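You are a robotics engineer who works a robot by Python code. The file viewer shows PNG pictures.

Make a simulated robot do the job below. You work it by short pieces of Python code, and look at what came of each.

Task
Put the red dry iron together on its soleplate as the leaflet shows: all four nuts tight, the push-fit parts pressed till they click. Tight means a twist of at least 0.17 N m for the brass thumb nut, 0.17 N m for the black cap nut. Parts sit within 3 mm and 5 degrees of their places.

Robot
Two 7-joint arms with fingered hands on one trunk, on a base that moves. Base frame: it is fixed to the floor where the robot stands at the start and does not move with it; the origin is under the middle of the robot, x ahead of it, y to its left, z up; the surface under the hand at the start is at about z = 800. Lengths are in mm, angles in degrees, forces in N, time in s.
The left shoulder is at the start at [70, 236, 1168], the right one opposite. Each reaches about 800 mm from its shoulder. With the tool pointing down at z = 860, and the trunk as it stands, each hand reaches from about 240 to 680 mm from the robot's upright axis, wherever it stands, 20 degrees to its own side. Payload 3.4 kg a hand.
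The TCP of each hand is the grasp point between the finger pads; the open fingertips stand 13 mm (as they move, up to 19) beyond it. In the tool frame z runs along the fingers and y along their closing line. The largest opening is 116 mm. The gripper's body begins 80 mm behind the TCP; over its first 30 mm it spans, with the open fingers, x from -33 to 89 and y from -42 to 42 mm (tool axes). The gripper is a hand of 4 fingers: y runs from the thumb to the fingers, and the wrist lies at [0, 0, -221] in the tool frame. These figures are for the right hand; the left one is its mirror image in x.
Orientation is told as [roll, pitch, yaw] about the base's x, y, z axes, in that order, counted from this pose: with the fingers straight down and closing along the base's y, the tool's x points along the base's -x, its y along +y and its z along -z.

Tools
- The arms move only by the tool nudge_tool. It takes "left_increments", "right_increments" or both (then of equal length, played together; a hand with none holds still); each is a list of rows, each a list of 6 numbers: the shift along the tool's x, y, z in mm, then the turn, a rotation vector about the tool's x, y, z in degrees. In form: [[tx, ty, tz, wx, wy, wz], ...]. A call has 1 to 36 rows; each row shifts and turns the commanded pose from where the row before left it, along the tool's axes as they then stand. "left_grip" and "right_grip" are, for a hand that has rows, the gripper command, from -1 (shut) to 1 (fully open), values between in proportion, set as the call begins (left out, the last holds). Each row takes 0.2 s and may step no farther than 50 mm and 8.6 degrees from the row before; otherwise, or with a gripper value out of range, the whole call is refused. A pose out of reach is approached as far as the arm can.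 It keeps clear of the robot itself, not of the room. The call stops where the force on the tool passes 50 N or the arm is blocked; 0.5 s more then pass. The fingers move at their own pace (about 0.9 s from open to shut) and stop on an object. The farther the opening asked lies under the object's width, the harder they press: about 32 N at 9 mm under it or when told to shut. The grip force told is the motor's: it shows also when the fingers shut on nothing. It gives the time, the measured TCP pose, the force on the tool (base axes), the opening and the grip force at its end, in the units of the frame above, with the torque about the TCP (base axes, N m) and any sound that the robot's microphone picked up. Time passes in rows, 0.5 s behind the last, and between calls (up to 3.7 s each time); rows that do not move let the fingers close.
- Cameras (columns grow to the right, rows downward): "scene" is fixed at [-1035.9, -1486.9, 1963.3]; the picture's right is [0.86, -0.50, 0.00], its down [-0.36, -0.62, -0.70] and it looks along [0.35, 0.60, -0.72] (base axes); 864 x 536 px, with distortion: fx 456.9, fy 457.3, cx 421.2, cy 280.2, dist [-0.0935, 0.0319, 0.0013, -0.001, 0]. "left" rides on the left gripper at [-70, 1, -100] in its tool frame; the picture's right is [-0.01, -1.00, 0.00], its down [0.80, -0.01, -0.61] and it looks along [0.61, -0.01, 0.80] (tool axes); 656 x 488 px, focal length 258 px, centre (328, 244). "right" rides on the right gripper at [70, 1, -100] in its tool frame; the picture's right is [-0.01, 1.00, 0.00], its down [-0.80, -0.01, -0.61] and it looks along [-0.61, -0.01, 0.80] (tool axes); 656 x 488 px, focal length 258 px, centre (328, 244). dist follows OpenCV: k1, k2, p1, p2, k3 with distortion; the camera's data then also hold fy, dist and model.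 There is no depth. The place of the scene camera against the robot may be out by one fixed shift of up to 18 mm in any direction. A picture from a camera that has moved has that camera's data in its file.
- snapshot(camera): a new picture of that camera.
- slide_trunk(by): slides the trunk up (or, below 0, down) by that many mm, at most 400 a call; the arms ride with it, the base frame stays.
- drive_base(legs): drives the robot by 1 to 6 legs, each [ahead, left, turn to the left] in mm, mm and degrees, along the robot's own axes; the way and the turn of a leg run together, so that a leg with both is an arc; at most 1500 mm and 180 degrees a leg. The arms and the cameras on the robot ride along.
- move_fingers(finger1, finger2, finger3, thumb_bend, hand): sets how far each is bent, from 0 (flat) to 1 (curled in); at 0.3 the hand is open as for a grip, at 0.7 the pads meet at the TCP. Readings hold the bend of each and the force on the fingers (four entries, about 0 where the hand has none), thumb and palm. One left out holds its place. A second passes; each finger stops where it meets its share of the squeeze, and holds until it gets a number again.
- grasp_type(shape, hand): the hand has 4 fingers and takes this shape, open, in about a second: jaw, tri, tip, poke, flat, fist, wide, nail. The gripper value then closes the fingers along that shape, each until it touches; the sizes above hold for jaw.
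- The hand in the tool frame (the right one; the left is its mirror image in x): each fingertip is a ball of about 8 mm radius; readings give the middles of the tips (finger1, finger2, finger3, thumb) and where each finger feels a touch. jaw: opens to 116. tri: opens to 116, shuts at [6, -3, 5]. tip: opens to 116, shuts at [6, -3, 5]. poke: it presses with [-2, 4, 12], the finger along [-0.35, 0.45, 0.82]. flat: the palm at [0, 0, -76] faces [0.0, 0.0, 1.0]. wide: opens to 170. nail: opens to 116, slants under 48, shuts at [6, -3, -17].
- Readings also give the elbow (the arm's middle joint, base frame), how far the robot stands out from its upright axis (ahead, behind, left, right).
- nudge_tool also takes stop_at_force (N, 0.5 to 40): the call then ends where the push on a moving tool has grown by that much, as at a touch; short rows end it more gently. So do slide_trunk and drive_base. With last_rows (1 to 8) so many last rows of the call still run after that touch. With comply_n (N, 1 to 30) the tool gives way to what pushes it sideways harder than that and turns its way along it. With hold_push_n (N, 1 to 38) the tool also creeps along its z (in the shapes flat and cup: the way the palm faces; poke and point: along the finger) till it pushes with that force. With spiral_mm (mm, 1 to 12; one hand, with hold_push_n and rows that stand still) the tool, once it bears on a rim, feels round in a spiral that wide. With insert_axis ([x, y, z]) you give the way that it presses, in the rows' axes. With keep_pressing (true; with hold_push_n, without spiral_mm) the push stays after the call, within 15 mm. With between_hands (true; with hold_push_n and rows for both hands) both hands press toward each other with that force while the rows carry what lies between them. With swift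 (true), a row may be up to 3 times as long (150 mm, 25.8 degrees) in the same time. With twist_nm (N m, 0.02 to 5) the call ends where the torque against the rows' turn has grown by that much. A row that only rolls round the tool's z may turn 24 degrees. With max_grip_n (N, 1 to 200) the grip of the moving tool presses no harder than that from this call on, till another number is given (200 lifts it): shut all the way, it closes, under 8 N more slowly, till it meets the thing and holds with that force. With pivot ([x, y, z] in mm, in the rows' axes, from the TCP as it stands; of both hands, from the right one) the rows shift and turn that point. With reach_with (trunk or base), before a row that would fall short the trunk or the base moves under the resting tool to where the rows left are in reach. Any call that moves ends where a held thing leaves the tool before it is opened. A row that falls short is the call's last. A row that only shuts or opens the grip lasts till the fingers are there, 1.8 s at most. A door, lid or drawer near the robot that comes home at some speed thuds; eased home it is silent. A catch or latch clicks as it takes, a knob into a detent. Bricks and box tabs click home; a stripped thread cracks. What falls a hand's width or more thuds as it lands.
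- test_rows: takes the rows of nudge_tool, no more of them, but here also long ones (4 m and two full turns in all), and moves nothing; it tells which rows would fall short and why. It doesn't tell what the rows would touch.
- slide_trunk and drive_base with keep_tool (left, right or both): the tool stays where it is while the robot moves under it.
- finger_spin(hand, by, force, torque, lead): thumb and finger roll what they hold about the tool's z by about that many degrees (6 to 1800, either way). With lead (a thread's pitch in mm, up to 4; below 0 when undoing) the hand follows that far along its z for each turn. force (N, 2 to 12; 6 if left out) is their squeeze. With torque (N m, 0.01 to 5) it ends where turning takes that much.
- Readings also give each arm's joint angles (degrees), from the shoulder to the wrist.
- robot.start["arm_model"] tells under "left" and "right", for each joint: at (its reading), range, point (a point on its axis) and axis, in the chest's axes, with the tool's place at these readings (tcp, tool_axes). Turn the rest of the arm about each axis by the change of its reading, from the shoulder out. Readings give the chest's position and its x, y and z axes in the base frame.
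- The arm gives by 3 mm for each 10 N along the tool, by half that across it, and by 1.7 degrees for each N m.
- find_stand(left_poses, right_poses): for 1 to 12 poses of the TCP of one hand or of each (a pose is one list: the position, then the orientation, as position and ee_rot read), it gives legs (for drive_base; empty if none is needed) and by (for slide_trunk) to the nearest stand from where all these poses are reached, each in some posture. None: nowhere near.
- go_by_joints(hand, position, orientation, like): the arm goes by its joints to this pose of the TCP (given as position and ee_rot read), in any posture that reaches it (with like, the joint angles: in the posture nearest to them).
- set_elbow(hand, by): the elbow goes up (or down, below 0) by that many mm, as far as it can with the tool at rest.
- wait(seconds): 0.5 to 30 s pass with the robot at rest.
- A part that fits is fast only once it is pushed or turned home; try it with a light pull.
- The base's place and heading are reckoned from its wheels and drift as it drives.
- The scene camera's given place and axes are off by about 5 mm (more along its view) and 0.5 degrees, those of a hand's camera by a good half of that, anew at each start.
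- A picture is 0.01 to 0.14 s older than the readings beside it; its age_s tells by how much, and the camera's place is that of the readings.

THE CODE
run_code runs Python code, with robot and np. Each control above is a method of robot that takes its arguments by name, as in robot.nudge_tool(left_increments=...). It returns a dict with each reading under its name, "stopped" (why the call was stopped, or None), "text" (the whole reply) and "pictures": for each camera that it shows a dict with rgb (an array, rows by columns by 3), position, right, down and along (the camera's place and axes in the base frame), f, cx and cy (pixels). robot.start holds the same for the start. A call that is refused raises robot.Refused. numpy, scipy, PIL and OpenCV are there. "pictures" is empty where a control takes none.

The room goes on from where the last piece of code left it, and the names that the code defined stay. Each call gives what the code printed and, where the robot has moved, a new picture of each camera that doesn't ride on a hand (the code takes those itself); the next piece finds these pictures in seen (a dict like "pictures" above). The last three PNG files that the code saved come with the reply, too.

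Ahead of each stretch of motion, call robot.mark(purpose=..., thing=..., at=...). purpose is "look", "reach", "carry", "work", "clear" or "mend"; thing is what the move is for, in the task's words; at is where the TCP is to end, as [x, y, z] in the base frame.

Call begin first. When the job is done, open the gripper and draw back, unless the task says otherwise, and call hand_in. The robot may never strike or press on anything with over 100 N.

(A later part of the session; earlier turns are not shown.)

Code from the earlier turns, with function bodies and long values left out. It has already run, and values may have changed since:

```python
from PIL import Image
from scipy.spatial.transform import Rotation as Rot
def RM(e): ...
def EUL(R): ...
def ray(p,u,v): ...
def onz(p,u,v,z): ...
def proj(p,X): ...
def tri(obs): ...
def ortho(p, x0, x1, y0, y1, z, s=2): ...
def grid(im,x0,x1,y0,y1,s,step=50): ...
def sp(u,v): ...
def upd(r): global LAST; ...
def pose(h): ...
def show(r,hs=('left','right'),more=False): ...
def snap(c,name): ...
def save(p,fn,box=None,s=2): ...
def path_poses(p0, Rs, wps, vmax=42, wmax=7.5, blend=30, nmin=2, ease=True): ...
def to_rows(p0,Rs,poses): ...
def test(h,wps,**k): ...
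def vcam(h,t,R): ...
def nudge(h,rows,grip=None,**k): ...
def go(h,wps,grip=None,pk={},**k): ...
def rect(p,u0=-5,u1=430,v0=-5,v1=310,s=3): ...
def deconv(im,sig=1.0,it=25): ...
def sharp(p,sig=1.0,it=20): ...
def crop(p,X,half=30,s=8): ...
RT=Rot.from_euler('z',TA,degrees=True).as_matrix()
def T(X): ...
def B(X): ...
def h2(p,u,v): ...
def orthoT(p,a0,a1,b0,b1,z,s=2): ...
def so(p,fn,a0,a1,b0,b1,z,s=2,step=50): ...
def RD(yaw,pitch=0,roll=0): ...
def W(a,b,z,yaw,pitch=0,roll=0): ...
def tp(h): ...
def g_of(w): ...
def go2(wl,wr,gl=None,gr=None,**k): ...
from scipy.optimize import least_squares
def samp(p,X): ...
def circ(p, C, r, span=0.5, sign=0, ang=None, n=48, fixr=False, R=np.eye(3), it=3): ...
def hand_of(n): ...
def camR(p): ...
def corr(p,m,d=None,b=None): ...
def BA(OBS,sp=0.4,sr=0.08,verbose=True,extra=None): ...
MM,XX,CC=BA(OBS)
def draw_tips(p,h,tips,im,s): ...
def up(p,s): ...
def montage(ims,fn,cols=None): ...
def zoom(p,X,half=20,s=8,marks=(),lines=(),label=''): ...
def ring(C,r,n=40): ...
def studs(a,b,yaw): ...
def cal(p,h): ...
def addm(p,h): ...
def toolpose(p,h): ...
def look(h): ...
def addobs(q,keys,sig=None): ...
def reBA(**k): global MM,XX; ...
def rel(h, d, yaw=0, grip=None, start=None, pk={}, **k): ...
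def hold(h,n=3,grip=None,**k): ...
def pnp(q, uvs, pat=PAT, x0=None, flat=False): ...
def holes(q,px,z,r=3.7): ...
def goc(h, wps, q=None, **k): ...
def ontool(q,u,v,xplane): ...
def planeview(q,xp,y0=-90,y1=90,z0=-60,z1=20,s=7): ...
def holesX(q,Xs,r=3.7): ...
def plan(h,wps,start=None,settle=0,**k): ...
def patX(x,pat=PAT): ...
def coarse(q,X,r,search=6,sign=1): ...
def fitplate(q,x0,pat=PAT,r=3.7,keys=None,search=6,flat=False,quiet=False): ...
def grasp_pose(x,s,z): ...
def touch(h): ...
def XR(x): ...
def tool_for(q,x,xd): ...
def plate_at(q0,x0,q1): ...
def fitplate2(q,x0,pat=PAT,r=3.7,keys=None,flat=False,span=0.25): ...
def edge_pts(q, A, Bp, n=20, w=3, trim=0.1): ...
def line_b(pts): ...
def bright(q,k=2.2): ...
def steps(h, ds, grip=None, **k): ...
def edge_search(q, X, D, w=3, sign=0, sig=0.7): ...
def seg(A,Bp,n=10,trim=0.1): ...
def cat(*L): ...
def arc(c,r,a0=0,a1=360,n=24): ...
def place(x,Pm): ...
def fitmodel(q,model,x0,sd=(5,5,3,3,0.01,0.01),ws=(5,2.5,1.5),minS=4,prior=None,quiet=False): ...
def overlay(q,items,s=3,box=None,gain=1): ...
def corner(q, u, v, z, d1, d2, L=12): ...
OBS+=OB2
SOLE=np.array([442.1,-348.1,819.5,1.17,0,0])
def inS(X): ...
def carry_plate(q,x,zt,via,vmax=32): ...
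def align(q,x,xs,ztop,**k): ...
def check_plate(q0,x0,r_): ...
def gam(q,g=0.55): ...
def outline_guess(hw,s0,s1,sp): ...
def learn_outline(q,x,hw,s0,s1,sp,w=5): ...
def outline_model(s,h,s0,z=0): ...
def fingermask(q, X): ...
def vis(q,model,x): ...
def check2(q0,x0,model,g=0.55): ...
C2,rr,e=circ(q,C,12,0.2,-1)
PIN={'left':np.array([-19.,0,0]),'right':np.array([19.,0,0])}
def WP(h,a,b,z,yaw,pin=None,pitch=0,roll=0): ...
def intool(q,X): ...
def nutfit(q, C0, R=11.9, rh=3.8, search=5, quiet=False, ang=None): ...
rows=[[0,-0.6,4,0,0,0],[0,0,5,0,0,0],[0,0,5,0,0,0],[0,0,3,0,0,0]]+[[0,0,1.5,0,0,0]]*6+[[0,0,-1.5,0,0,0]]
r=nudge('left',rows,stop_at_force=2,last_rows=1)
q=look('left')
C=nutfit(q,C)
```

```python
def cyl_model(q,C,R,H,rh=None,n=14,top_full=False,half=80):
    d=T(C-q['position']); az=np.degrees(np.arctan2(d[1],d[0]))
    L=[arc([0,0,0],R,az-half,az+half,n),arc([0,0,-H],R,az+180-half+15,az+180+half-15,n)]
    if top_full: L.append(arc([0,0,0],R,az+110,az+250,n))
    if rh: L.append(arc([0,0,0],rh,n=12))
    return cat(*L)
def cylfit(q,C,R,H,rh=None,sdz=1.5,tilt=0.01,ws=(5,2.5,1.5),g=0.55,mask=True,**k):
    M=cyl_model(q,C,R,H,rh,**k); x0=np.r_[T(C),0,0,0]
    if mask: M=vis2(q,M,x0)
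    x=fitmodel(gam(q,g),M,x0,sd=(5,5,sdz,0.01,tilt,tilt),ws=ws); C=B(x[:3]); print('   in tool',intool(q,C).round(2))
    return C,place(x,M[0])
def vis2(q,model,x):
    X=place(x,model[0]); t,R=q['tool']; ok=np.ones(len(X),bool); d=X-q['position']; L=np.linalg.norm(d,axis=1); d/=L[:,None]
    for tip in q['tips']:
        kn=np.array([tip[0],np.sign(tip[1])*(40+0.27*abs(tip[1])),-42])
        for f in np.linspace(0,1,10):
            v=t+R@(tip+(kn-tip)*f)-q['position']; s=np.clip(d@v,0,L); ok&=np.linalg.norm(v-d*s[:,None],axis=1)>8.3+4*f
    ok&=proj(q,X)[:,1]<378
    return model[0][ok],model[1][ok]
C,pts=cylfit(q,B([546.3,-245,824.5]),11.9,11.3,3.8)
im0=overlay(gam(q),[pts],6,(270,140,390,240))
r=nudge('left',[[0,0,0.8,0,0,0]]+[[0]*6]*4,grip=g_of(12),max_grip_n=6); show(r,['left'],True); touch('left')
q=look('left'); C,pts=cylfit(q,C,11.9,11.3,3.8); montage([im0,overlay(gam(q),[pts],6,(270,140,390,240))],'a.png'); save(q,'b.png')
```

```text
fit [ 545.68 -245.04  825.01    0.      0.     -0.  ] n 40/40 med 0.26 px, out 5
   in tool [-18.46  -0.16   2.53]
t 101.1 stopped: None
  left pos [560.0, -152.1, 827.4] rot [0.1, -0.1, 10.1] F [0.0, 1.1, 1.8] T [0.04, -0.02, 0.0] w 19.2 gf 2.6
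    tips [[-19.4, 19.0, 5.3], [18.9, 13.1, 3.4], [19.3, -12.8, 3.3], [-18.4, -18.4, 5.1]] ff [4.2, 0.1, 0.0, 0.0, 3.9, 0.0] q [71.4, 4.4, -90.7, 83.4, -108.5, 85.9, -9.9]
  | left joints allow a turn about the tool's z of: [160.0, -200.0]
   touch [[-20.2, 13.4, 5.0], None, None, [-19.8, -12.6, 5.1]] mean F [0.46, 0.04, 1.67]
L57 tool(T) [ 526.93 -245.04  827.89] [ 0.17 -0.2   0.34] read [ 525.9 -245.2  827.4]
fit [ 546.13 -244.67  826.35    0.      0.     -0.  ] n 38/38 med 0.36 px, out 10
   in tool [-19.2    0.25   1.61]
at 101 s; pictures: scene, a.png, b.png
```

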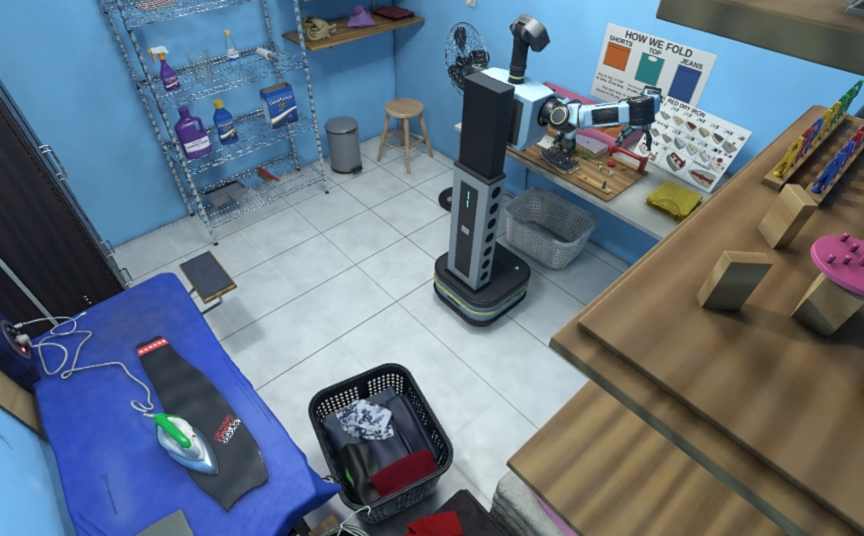

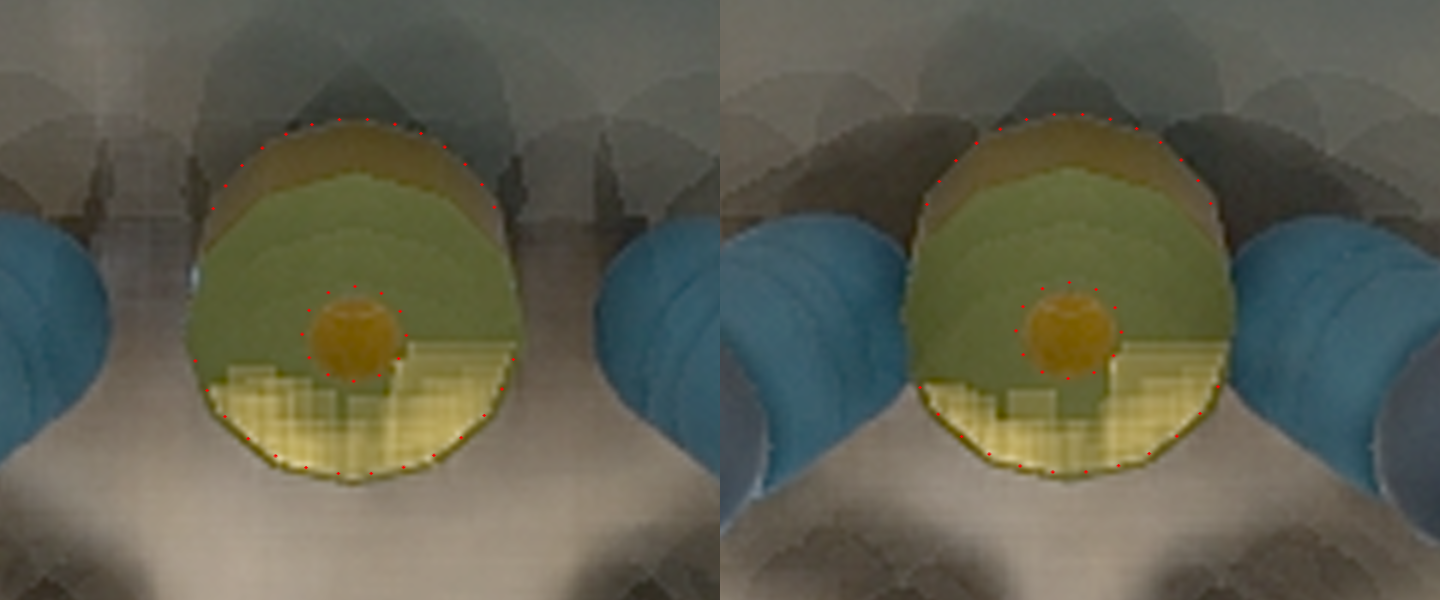

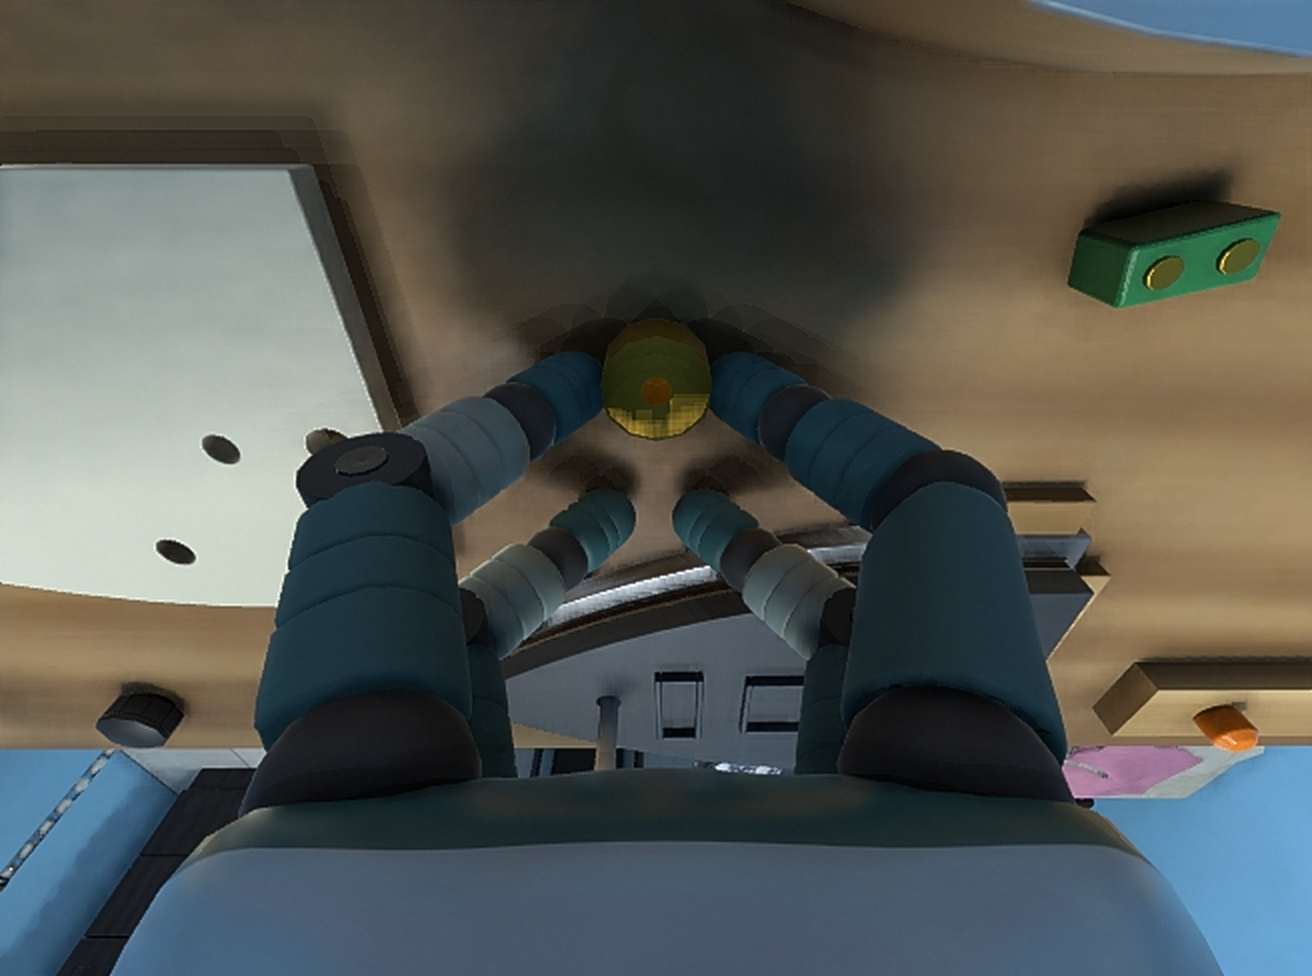

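```python
robot.mark(purpose='carry',thing='brass thumb nut',at=WP('left',412.5,-310.3,853,0)[0].round().tolist())
nin=intool(q,C); nin[2]=2.0; nin[0]=-19.0
q0=q
wps=[WP('left',546.3,-244.8,850,0),WP('left',500,-280,880,0),WP('left',425,-300,880,0),WP('left',412.5,-310.3,864,0,pin=[nin[0],nin[1],0])]
rows=[[0]*6,[0,0,-2,0,0,0]]+plan('left',wps,start=(q['tool'][0]+[0,0,2],q['tool'][1]),vmax=26,blend=14,settle=2)
r=nudge('left',rows,grip=g_of(6),max_grip_n=6); show(r,['left'],True); touch('left')
q=look('left'); save(q,'a.png')
C,pts=cylfit(q,q['tool'][0]+q['tool'][1]@nin,12.1,11.3,3.2,sdz=0.3)
```

```text
t 104.1 stopped: None
  left pos [438.7, -238.6, 861.6] rot [-0.3, 0.3, 9.6] F [0.0, -0.1, 0.5] T [0.02, -0.01, 0.01] w 19.2 gf 2.9
    tips [[-19.4, 19.0, 5.3], [18.9, 14.3, 3.7], [19.3, -12.8, 3.3], [-18.4, -18.4, 5.1]] ff [3.7, 0.0, 0.0, 0.1, 3.7, 0.0] q [71.5, -6.8, -92.4, 96.9, -108.2, 91.7, 13.5]
  | left joints allow a turn about the tool's z of: [180.0, -170.0]
   touch [[-20.4, 12.6, 5.2], None, None, [-19.9, -12.0, 5.0]] mean F [0.1, 0.11, -0.62]
L58 tool(T) [ 392.35 -309.27  861.31] [-0.19  0.3  -0.15] read [ 391.7 -309.8  861.6]
fit [ 411.4  -309.2   859.44    0.      0.      0.  ] n 38/38 med 0.29 px, out 3
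   in tool [-19.06   0.12   1.77]
at 104 s; pictures: scene, a.png
```

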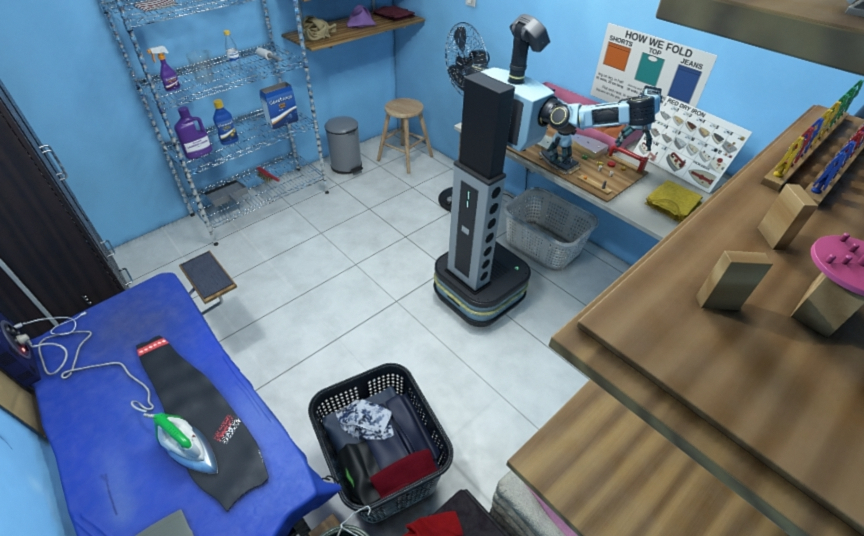

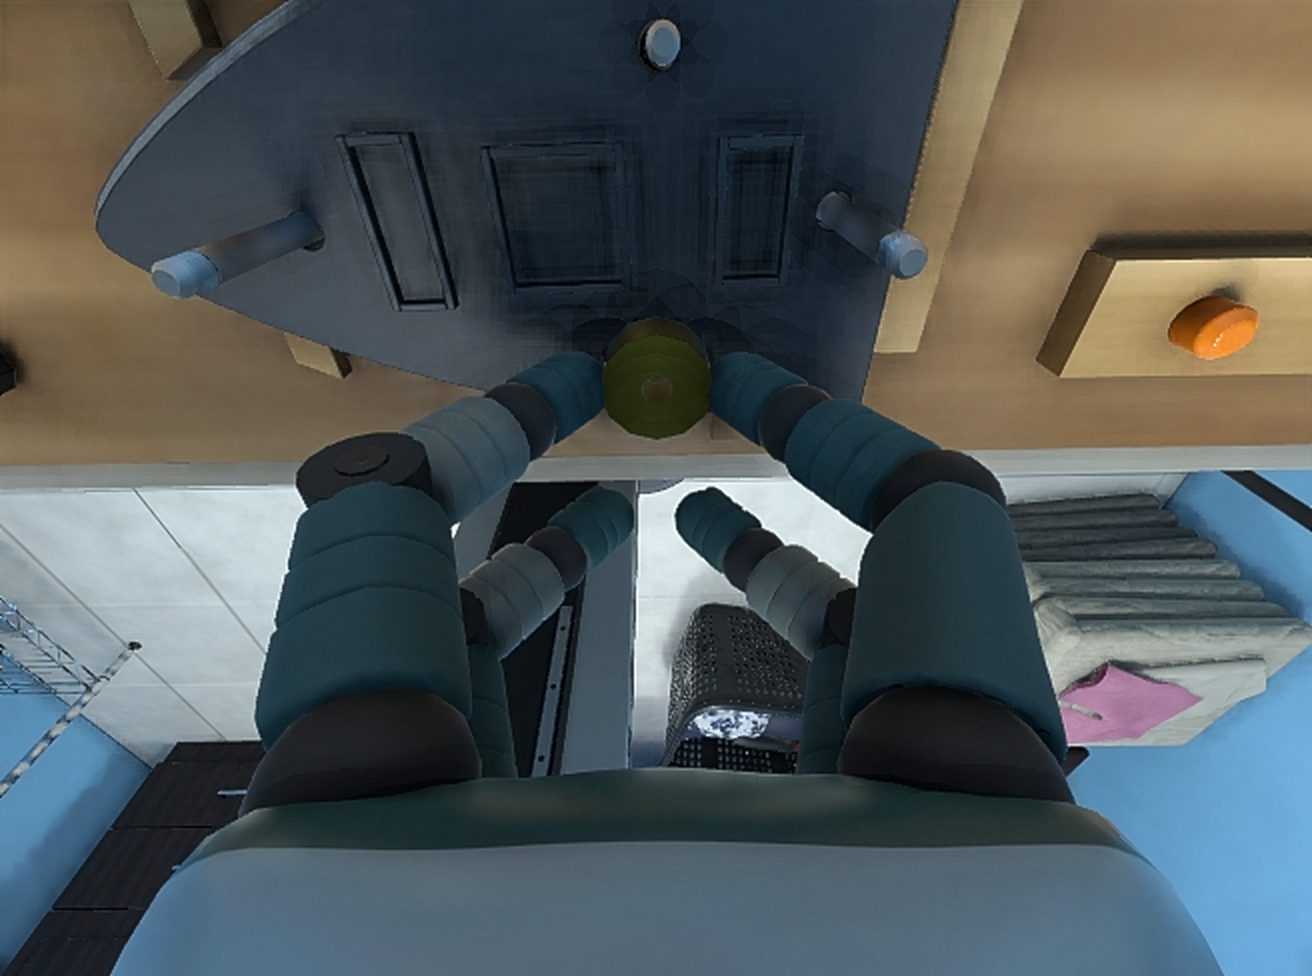

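```python
STUD=dict(r=np.array([0,0,56.2]),t=np.array([0,118,56.2]),f=np.array([29.1,38.1,23.0]),n=np.array([-29.1,38.1,23.0]))
def sole_from_studs(q,px,sdz=1.0,show_=True):
    uv={}; ims=[]
    for k,(u,v) in px.items():
        C=onz(q,u/2-.25,v/2-.25,SOLE[2]+STUD[k][2]); C,rr,e=circ(gam(q),C,1.95,0.3,0,fixr=True); uv[k]=proj(q,C)
        ims.append(zoom(gam(q),C,16,14,lines=[ring(C,1.95)],label=k))
    ks=list(uv)
    s=least_squares(lambda x:np.r_[((proj(q,place(np.r_[x,0,0],[STUD[k] for k in ks]))-np.array([uv[k] for k in ks]))/0.3).ravel(),(x-SOLE[:4])/[3,3,sdz,0.3]],SOLE[:4])
    xs=np.r_[s.x,0,0]; print('sole',xs.round(2),(s.fun[:-4]*0.3).round(2))
    if show_: montage(ims,'b.png')
    return xs
xs=sole_from_studs(q,dict(f=(662,42),r=(909,258),t=(168,281)))
S_=place(xs,STUD['n']); print('stud',T(S_).round(2),'stud - nut',T(S_-C).round(2))
```

```text
sole [ 441.68 -349.02  819.71    1.53    0.      0.  ] [-0.1  -0.35 -0.04  0.33  0.13 -0.01]
stud [ 411.58 -311.71  842.71] stud - nut [  0.18  -2.51 -16.73]
at 104 s; pictures: b.png
```

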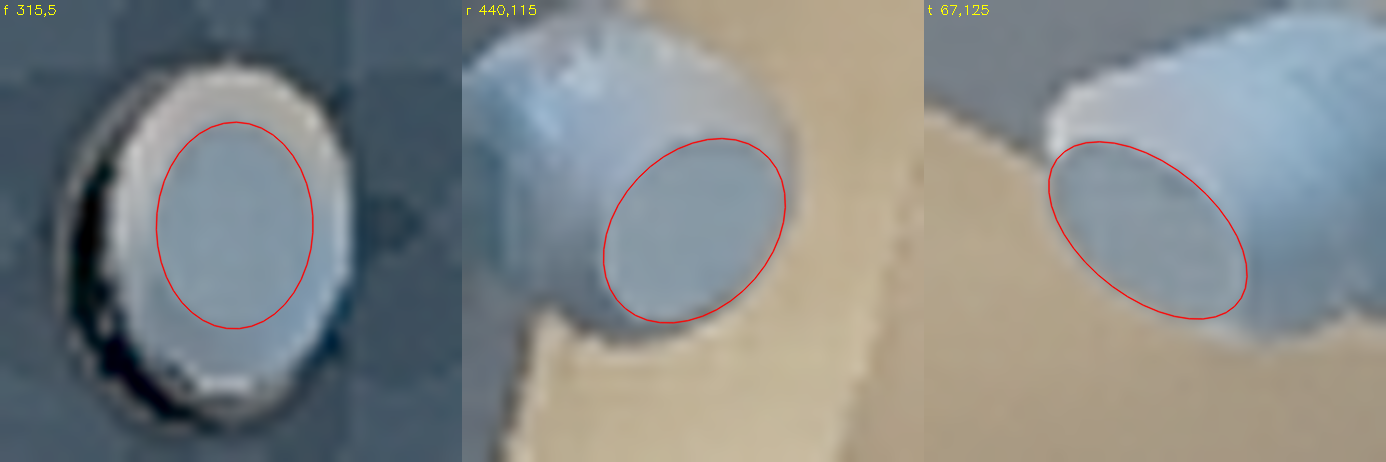

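```python
def coarse_any(q,X,r,search=3):
    # best centre for a circle of radius r by edge strength
    th=np.linspace(0,2*np.pi,32,endpoint=False); D=np.c_[np.cos(th),np.sin(th),0*th]; g=np.arange(-search,search+.01,0.25); best=None
    O=np.stack(np.meshgrid(g,g),-1).reshape(-1,2); O=np.c_[O,0*O[:,0]]
    a=samp(q,X+O[:,None]+D*(r+0.35)); b=samp(q,X+O[:,None]+D*(r-0.35)); c=samp(q,X+O[:,None]+D*(r*0.5))
    sc=np.sqrt(np.linalg.norm(a-b,axis=-1)).mean(1)-0.8*np.sqrt(np.linalg.norm(c-c.mean(1,keepdims=True),axis=-1)).mean(1)
    return X+O[sc.argmax()]
def sole_track(q,xs,keys,search=3,sdz=1.0):
    px={k:(proj(q,coarse_any(gam(q),place(xs,STUD[k]),1.95,search))+.25)*2 for k in keys}
    return sole_from_studs(q,px,sdz)
d=T(S_-C); r=steps('left',[[d[0]*0.8,d[1]*0.85,-1],[0,0,-1.5],[0,0,0]])
q=look('left'); xs=sole_track(q,xs,'frt'); C,pts=cylfit(q,q['tool'][0]+q['tool'][1]@nin,12.1,11.3,3.2,sdz=0.3)
d=T(place(xs,STUD['n'])-C); print('stud - nut',d.round(2))
if np.abs(d[:2]).max()<1.2:
    r=steps('left',[[d[0]*0.7,d[1]*0.7,-1]]+[[0,0,-1.2]]*10,stop_at_force=2.5); show(r,['left'],True); touch('left')
    q=look('left'); xs=sole_track(q,xs,'frt'); C,pts=cylfit(q,q['tool'][0]+q['tool'][1]@nin,12.1,11.3,3.2,sdz=0.5)
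    d=T(place(xs,STUD['n'])-C); print('stud - nut',d.round(2))
save(gam(q),'a.png',(200,0,500,280),4)
```

```text
L59 tool(T) [ 394.57 -310.53  859.16] [-0.39  0.01 -0.17] read [ 392.  -311.4  859. ]
sole [ 443.14 -348.28  819.18    1.39    0.      0.  ] [-1.69  1.49  1.44 -0.34  0.08 -1.  ]
fit [ 413.73 -310.48  857.37   -0.     -0.      0.  ] n 38/38 med 0.31 px, out 2
   in tool [-19.15   0.11   1.78]
stud - nut [ -0.61  -0.41 -15.2 ]
t 107.1 stopped: stopped in row 9 (left hand): the force on the tool changed by as much as was asked; the commanded pose now lies on the row's line, as far along as the tool got
  left pos [440.5, -241.4, 853.1] rot [-0.4, -0.1, 9.8] F [-1.1, 0.7, -0.8] T [0.01, 0.03, 0.03] w 18.3 gf 4.2
    tips [[-19.4, 19.0, 5.3], [18.8, 12.1, 2.2], [19.8, -11.5, 1.1], [-18.4, -18.4, 5.1]] ff [5.3, 0.0, 0.1, 0.0, 4.1, 0.1] q [71.0, -7.3, -93.3, 95.9, -109.1, 90.6, 13.4]
  | left joints allow a turn about the tool's z of: [180.0, -170.0]
  | stopped in row 9 (left hand): the force on the tool changed by as much as was asked; the commanded pose now lies on the row's line, as far along as the tool got
   touch [[-21.0, 13.8, 4.9], None, None, [-19.8, -11.7, 5.3]] mean F None
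L60 tool(T) [ 394.39 -311.61  854.56] [-0.48 -0.04 -0.15] read [ 393.  -312.9  853.1]
sole [ 443.   -348.63  820.81    1.22    0.      0.  ] [-2.17 -0.41  1.18  1.14  0.76 -0.8 ]
fit [ 413.53 -310.84  853.3    -0.     -0.     -0.  ] n 38/38 med 0.26 px, out 5
   in tool [-19.14   0.83   1.27]
stud - nut [-0.44 -0.31 -9.5 ]
at 107 s; pictures: scene, b.png, a.png
```

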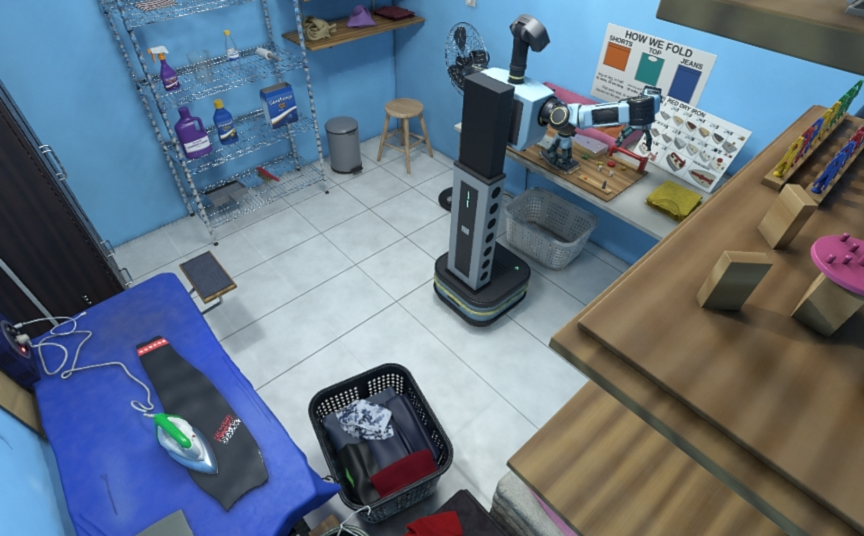

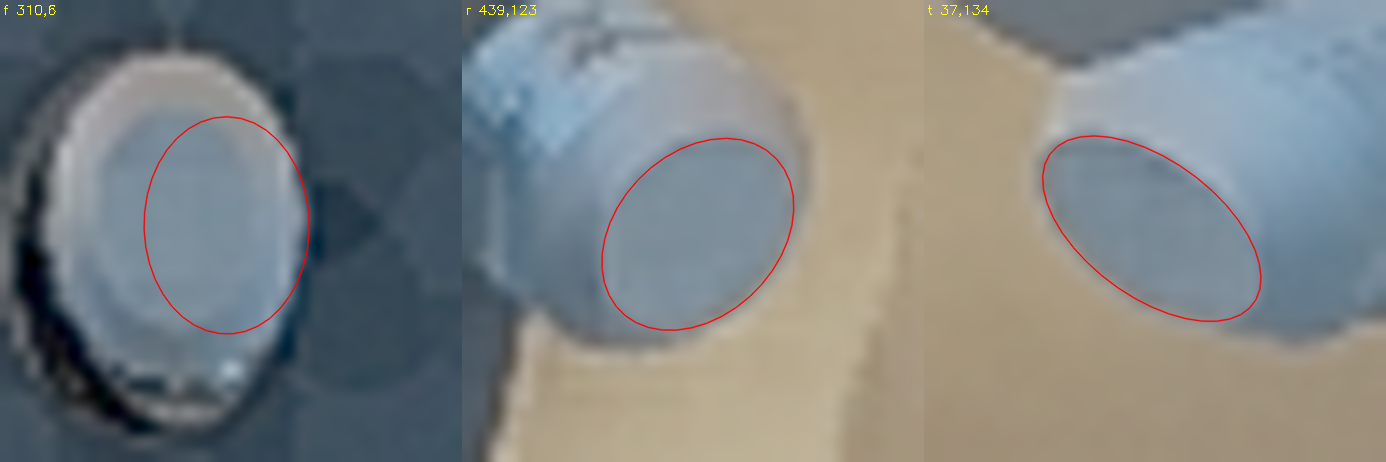

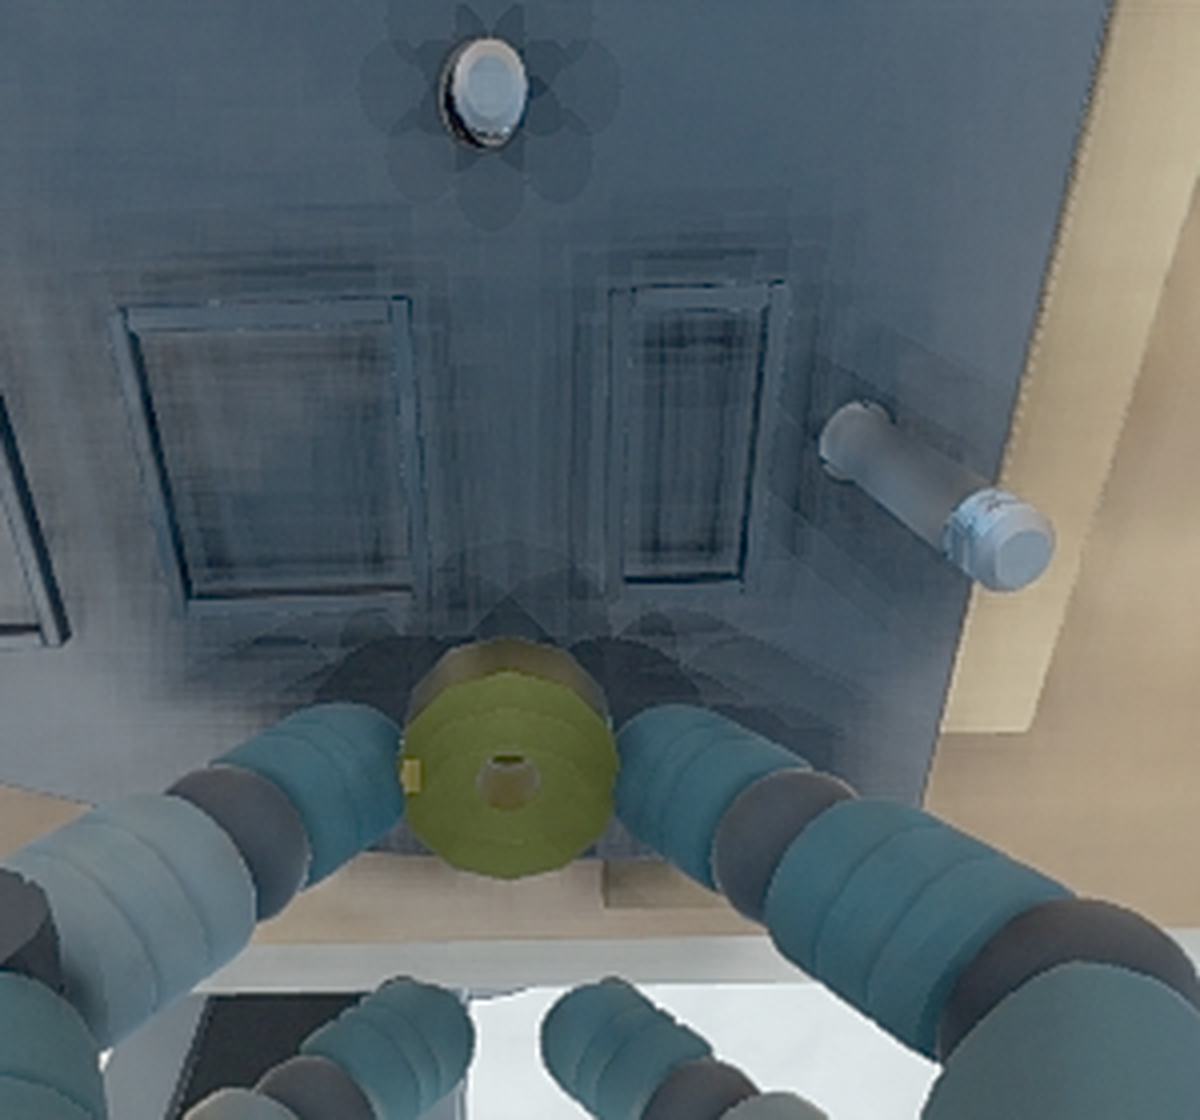

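```python
robot.mark(purpose='work',thing='brass thumb nut',at=WP('left',412.5,-310.3,847,0)[0].round().tolist())
r=nudge('left',[[0,0.5,0,0,0,0],[0]*6,[0]*6],hold_push_n=3); show(r,['left'],True); touch('left')
q1=look('left')
r=upd(robot.finger_spin(hand='left',by=45,force=6,torque=0.12,lead=1.5)); show(r,['left'],True); touch('left')
q=look('left')
montage([up(gam(q1),4)[400:1120,900:1700],up(gam(q),4)[400:1120,900:1700]],'a.png')
```

```text
t 108.4 stopped: None
  left pos [440.2, -240.5, 853.0] rot [-0.4, -0.1, 9.7] F [0.0, 0.5, 2.6] T [0.03, -0.1, -0.01] w 18.0 gf 6.2
    tips [[-19.4, 17.8, 5.4], [18.5, 10.5, 1.8], [19.0, -9.7, 2.1], [-18.4, -18.4, 5.1]] ff [6.1, 0.0, 0.0, 0.0, 5.9, 0.0] q [71.0, -7.2, -93.5, 96.1, -109.2, 90.5, 13.5]
  | left joints allow a turn about the tool's z of: [180.0, -170.0]
   touch [[-20.4, 13.7, 5.6], None, None, [-20.0, -11.6, 4.7]] mean F [0.11, 0.61, 1.96]
L61 tool(T) [ 392.73 -312.52  853.98] [-0.48 -0.1  -0.06] read [ 392.8 -311.9  853. ]
t 124.0 stopped: the twist at the wrist rose to the torque asked for
  left pos [443.0, -229.9, 852.3] rot [0.7, 0.1, -44.8] F [2.3, 2.8, 0.0] T [0.0, 0.0, 0.06] w 26.3 gf 0.1
    tips [[-18.7, 24.0, 5.5], [18.9, 20.0, 4.7], [19.2, -20.9, 4.8], [-17.5, -21.6, 4.3]] ff [3.5, 0.1, 0.0, 0.0, 0.1, 0.1] q [76.8, -6.5, -97.3, 97.1, -104.3, 86.7, -39.7]
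  | fingers rolled: 32.0
  | strokes: 2
  | stopped: the twist at the wrist rose to the torque asked for
   touch [[-17.7, 18.1, 5.6], None, None, None] mean F [0.76, 1.35, 0.28]
L62 tool(T) [ 397.2  -302.25  852.43] [  0.77   0.05 -54.51] read [ 397.4 -301.9  852.3]
at 124 s; pictures: scene, a.png
```

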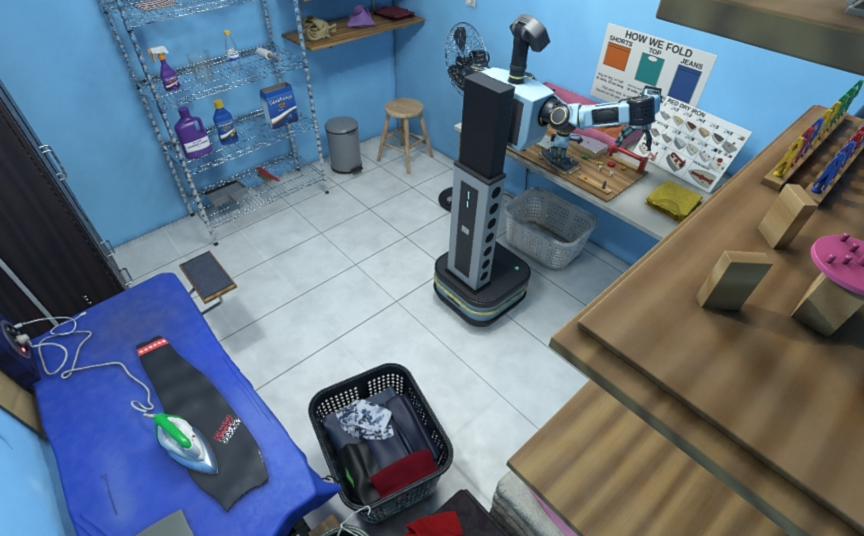

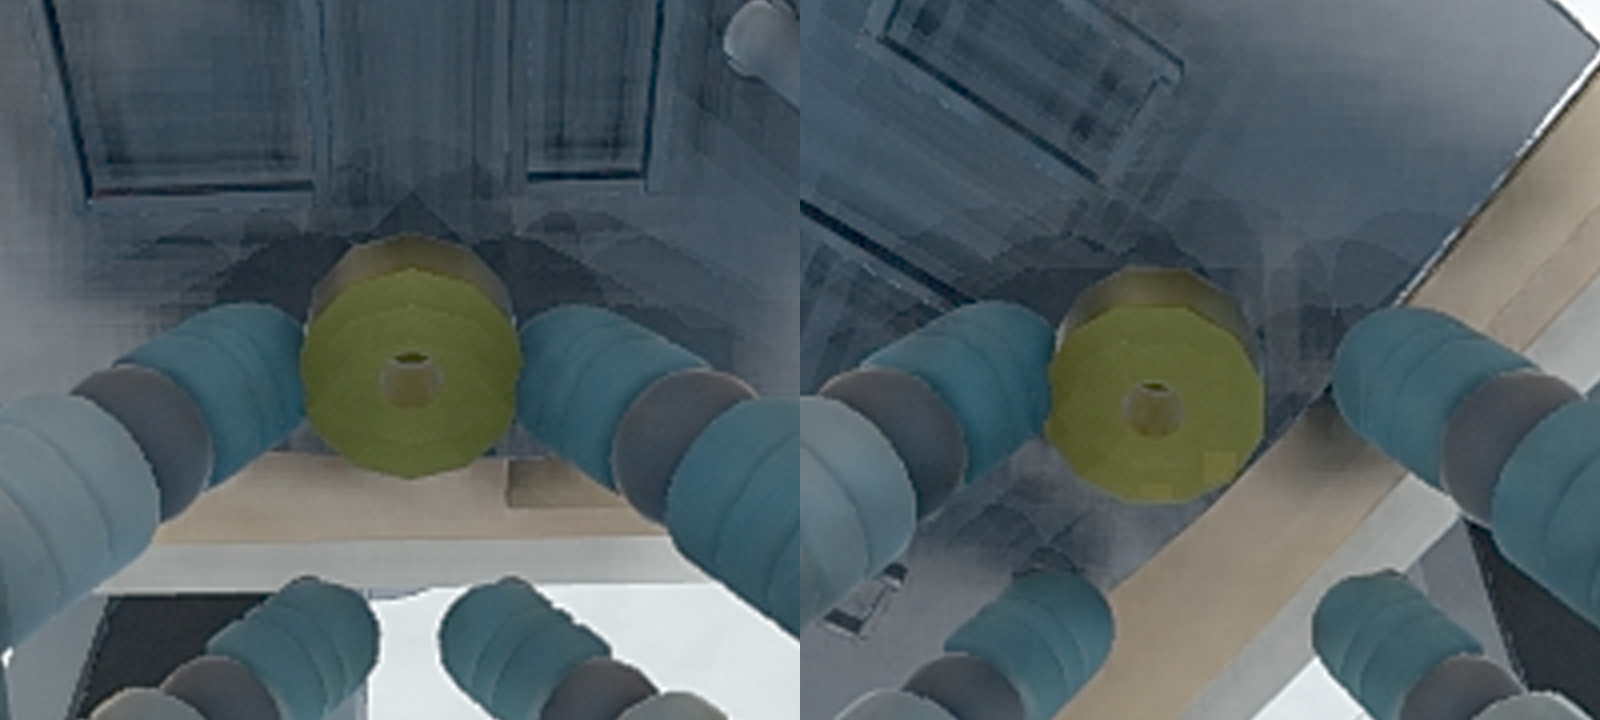

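```python
def sole_fit(q,xs,keys,sdz=1.0,ws=(5,2.5,1.5)):
    # stud tops and their chamfer rims as one rigid model
    M=cat(*[arc(STUD[k],1.95,n=16) for k in keys]); return fitmodel(gam(q),M,xs,sd=(3,3,sdz,0.3,.01,.01),ws=ws,prior=np.r_[xs[:2],SOLE[2:]],minS=1.5)
q=CC['L62']
Cn,pts=cylfit(q,q['tool'][0]+q['tool'][1]@[-15.5,6,1],12.1,11.3,3.2,sdz=1.5,ws=(7,3,1.5))
Image.fromarray(overlay(gam(q),[pts],2)).save('a.png')
```

```text
fit [ 411.86 -311.52  851.93    0.      0.     -0.  ] n 39/39 med 0.38 px, out 7
   in tool [-16.06   6.55   0.58]
at 124 s; pictures: a.png
```

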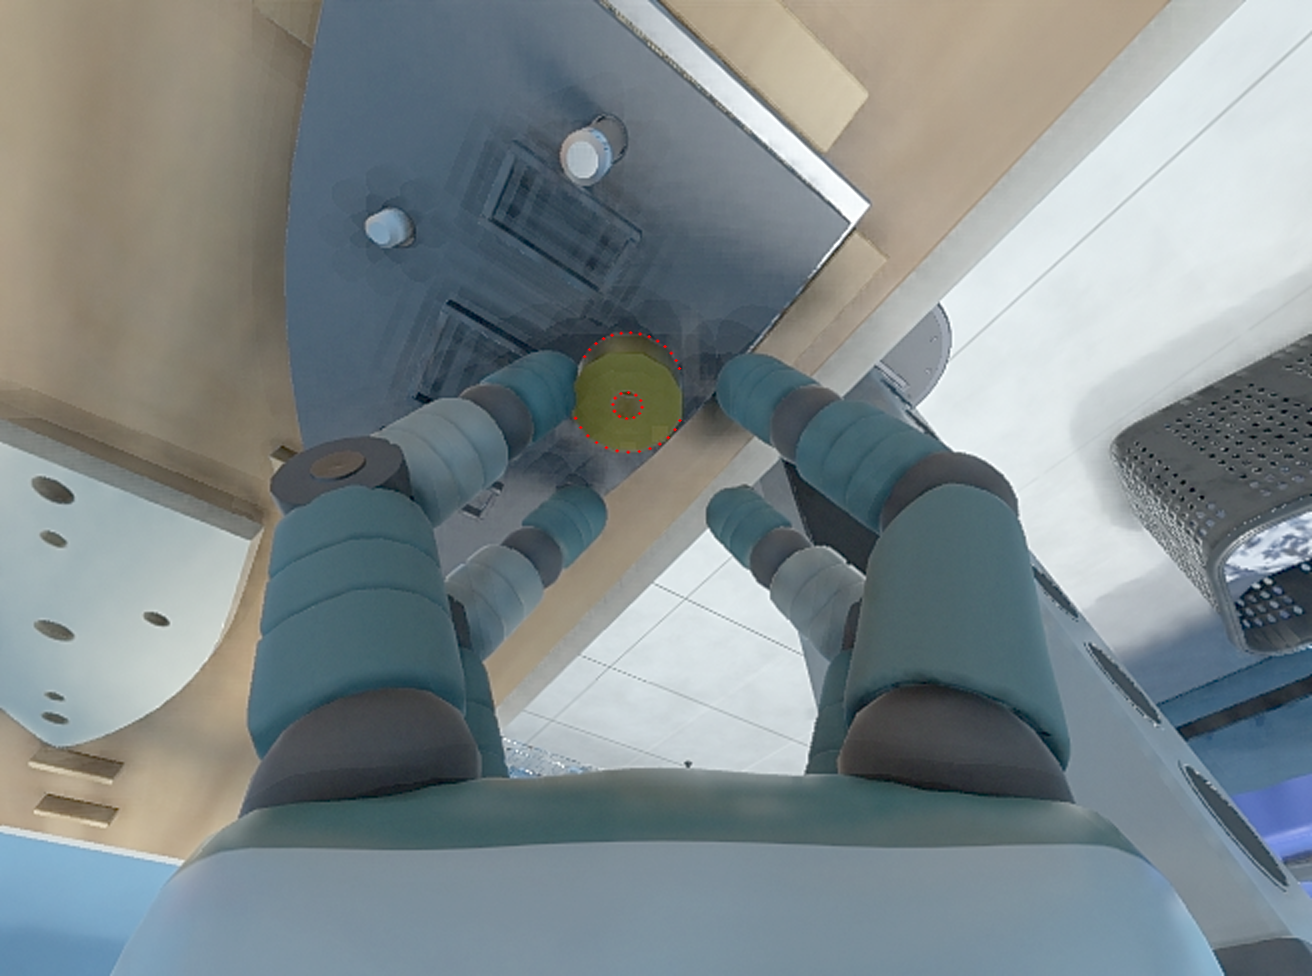

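```python
def swing(h,q,C,ztool,yaw1,grip=None,step=20,pre=0,settle=1,first=True,**k):
    # rows that bring the pinch onto the axis through C (top at tool z=ztool), level, and turn about it to yaw1
    t,R=q['tool']; y0=EUL(RT.T@R)[2]; 
    while yaw1-y0>200: y0+=360
    while yaw1-y0<-200: y0-=360
    c=T(C); pin=PIN[h]+[0,0,ztool]; n=max(1,int(np.ceil(abs(yaw1-y0)/step)))
    P0=WP(h,*c,y0,pin=pin); rows=[[0.]*6]*pre+to_rows(t,R,[P0])
    rows+=[[0,0,0,0,0,-(yaw1-y0)/n]]*n if abs(yaw1-y0)>0.5 else []
    # express the first (centring) row for the pivot point as well
    r0=np.array(rows[pre]); pv=PIN[h]; r0[:3]+=Rot.from_rotvec(r0[3:],degrees=True).apply(pv)-pv; rows[pre]=r0.tolist()
    return nudge(h,rows+[[0.]*6]*settle,grip,pivot=pv.tolist(),**k)
r=swing('left',q,Cn,1.2,15,grip=g_of(33)); show(r,['left'],True)
q=look('left'); Cn,pts=cylfit(q,Cn,12.1,11.3,3.2,sdz=1.5,ws=(7,3,1.5)); Image.fromarray(overlay(gam(q),[pts],2)).save('a.png')
```

```text
Traceback (most recent call last):
  File "code71", line 13, in <module>
    r=swing('left',q,Cn,1.2,15,grip=g_of(33)); show(r,['left'],True)
  File "code71", line 12, in swing
    return nudge(h,rows+[[0.]*6]*settle,grip,pivot=pv.tolist(),**k)
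  File "code8", line 6, in nudge
    return upd(robot.nudge_tool(**a))
               ~~~~~~~~~~~~~~~~^^^^^
Refused: row 2 steps farther than a row can; nothing moved
at 124 s; pictures: scene
```

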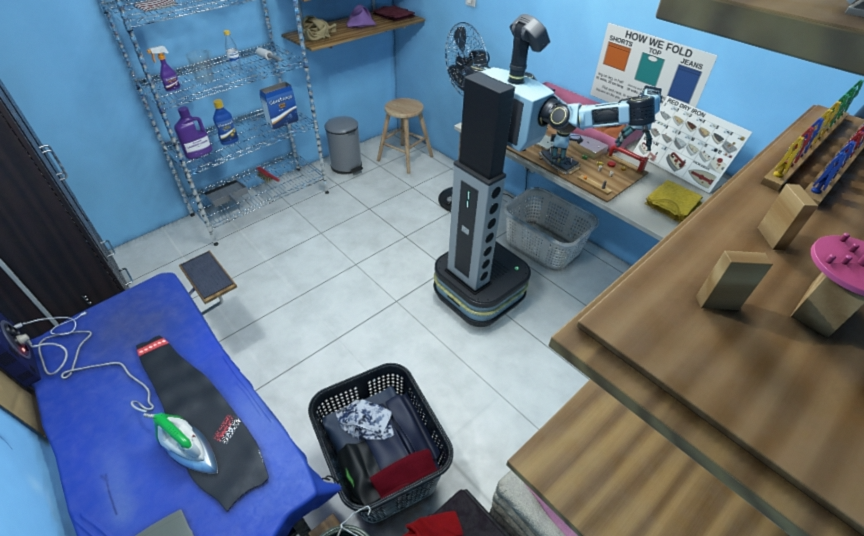

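```python
r=swing('left',q,Cn,1.2,15,grip=g_of(33),step=8.5); show(r,['left'],True)
q=look('left'); Cn,pts=cylfit(q,Cn,12.1,11.3,3.2,sdz=1.5,ws=(7,3,1.5)); Image.fromarray(overlay(gam(q),[pts],2)).save('a.png')
```

```text
t 126.6 stopped: None
  left pos [441.8, -246.3, 853.7] rot [0.1, 0.2, 24.9] F [-0.2, 0.5, -0.3] T [-0.03, 0.0, 0.02] w 31.9 gf 0.1
    tips [[-18.7, 24.0, 5.5], [18.8, 23.9, 5.0], [18.9, -24.7, 5.9], [-18.7, -23.6, 5.5]] ff [0.0, 0.1, 0.0, 0.1, 0.0, 0.1] q [71.4, -8.7, -93.6, 93.9, -108.2, 90.5, 28.0]
  | left joints allow a turn about the tool's z of: [200.0, -160.0]
L63 tool(T) [ 393.92 -318.75  852.67] [ 0.07  0.22 14.99] read [ 393.4 -317.9  853.7]
fit [ 412.52 -313.08  851.99    0.      0.      0.  ] n 40/40 med 0.29 px, out 4
   in tool [-19.44   0.66   0.61]
at 127 s; pictures: scene, a.png
```

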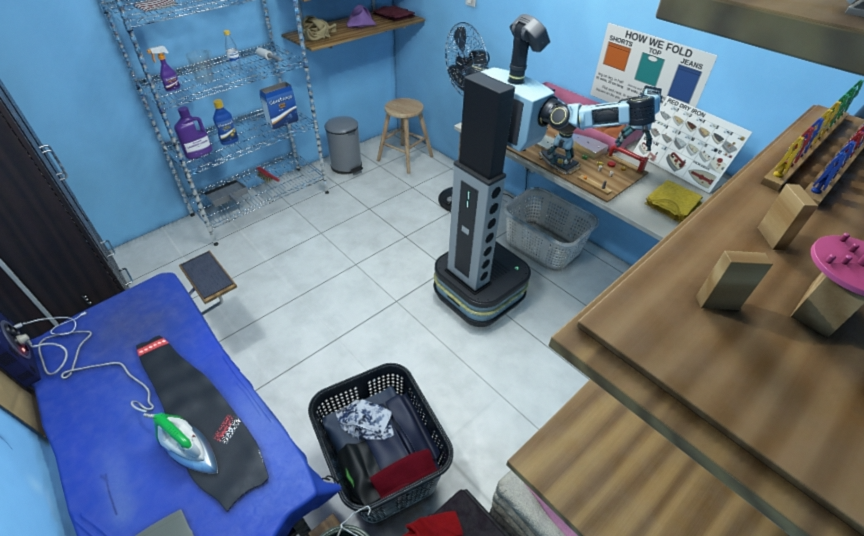

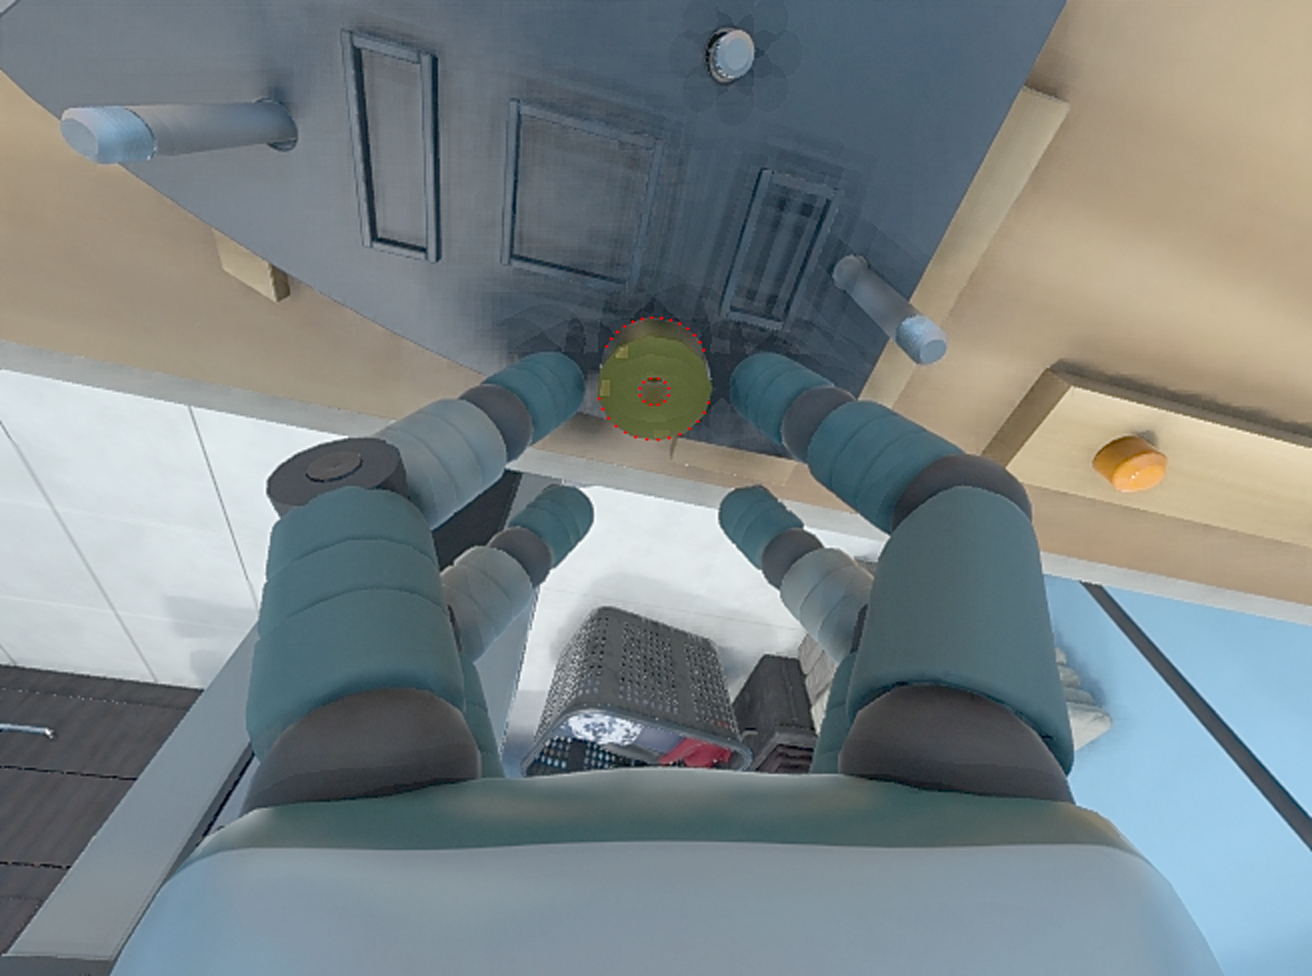

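```python
def nut_height(q,Cn,key,keys,R=12.1,H=11.3,rh=3.2):
    off=T(Cn)-T(place(SOLE,STUD[key])); x0=SOLE.copy(); x0[:2]+=off[:2]
    xs=sole_fit(q,x0,keys,sdz=1.5)
    A=place(xs,STUD[key]); d=Cn-q['position']; dh=d[:2]; s=((A-q['position'])[:2]@dh)/(dh@dh); X=q['position']+d*s
    print('   nut top over sole %.2f (by size %.2f), side offset %.2f'%(X[2]-xs[2],Cn[2]-xs[2],np.linalg.norm((X-A)[:2])))
    return X,xs
X,xs=nut_height(q,Cn,'n','frt')
def tq(r,h):
    t,R=pose(h); F=np.array(r[h+'_force']); Tq=np.array(r[h+'_torque']); return float(Tq[2]-np.cross(R@PIN[h]/1000,F)[2])
def stroke(h,deg,push=2.5,twist=0.13,step=8.5,**k):
    n=int(np.ceil(deg/step)); kw=dict(pivot=PIN[h].tolist(),twist_nm=twist)
    if push: kw['hold_push_n']=push
    kw.update(k)
    r=nudge(h,[[0,0,0,0,0,deg/n]]*n,**kw); show(r,[h]); print('   yaw %.1f torque about nut %.3f ff %s'%(tp(h)[1][2],tq(r,h),r[h+'_finger forces'])); return r
def pinch(h,force,d=(0,0,0),w=4):
    r=nudge(h,[[*d,0,0,0],[0]*6],grip=g_of(w),max_grip_n=force); print('pinch',r[h+'_grip_width'],r[h+'_finger forces'],r[h+'_force'],r.get(h+'_touch')); return r
it=intool(q,X); r=pinch('left',9,(0.5*(it[0]+19),0.7*it[1],0))
r=stroke('left',135)
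q=look('left'); Cn,pts=cylfit(q,q['tool'][0]+q['tool'][1]@[-19,0,1],12.1,11.3,3.2,sdz=1.5,ws=(7,3,1.5)); Image.fromarray(overlay(gam(q),[pts],2)).save('a.png')
```

```text
fit [ 442.23 -350.24  819.32    1.68    0.      0.  ] n 48/48 med 0.15 px, out 2
   nut top over sole 31.75 (by size 32.67), side offset 0.19
pinch 17.4 [7.6, 0.1, 0.0, 0.0, 7.8, 0.1] [0.2, -0.7, -0.1] [[-20.2, 10.8, 4.5], None, None, [-17.6, -13.4, 4.4]]
t 132.7 stopped: None
  left pos [466.9, -218.4, 851.2] rot [-0.1, 0.3, -110.2] F [3.3, 5.8, 1.8] T [-0.05, 0.02, 0.09] w 15.6 gf 8.5
  | left joints allow a turn about the tool's z of: [60.0, -300.0]
   yaw -120.0 torque about nut 0.069 ff [10.0, 0.1, 0.0, 0.1, 8.0, 0.1]
L64 tool(T) [ 421.92 -293.16  850.85] [  -0.06    0.2  -119.98] read [ 422.9 -294.7  851.2]
fit [ 411.89 -311.3   852.52    0.      0.     -0.  ] n 36/36 med 0.32 px, out 2
   in tool [-20.72   0.38  -1.74]
at 133 s; pictures: scene, a.png
```

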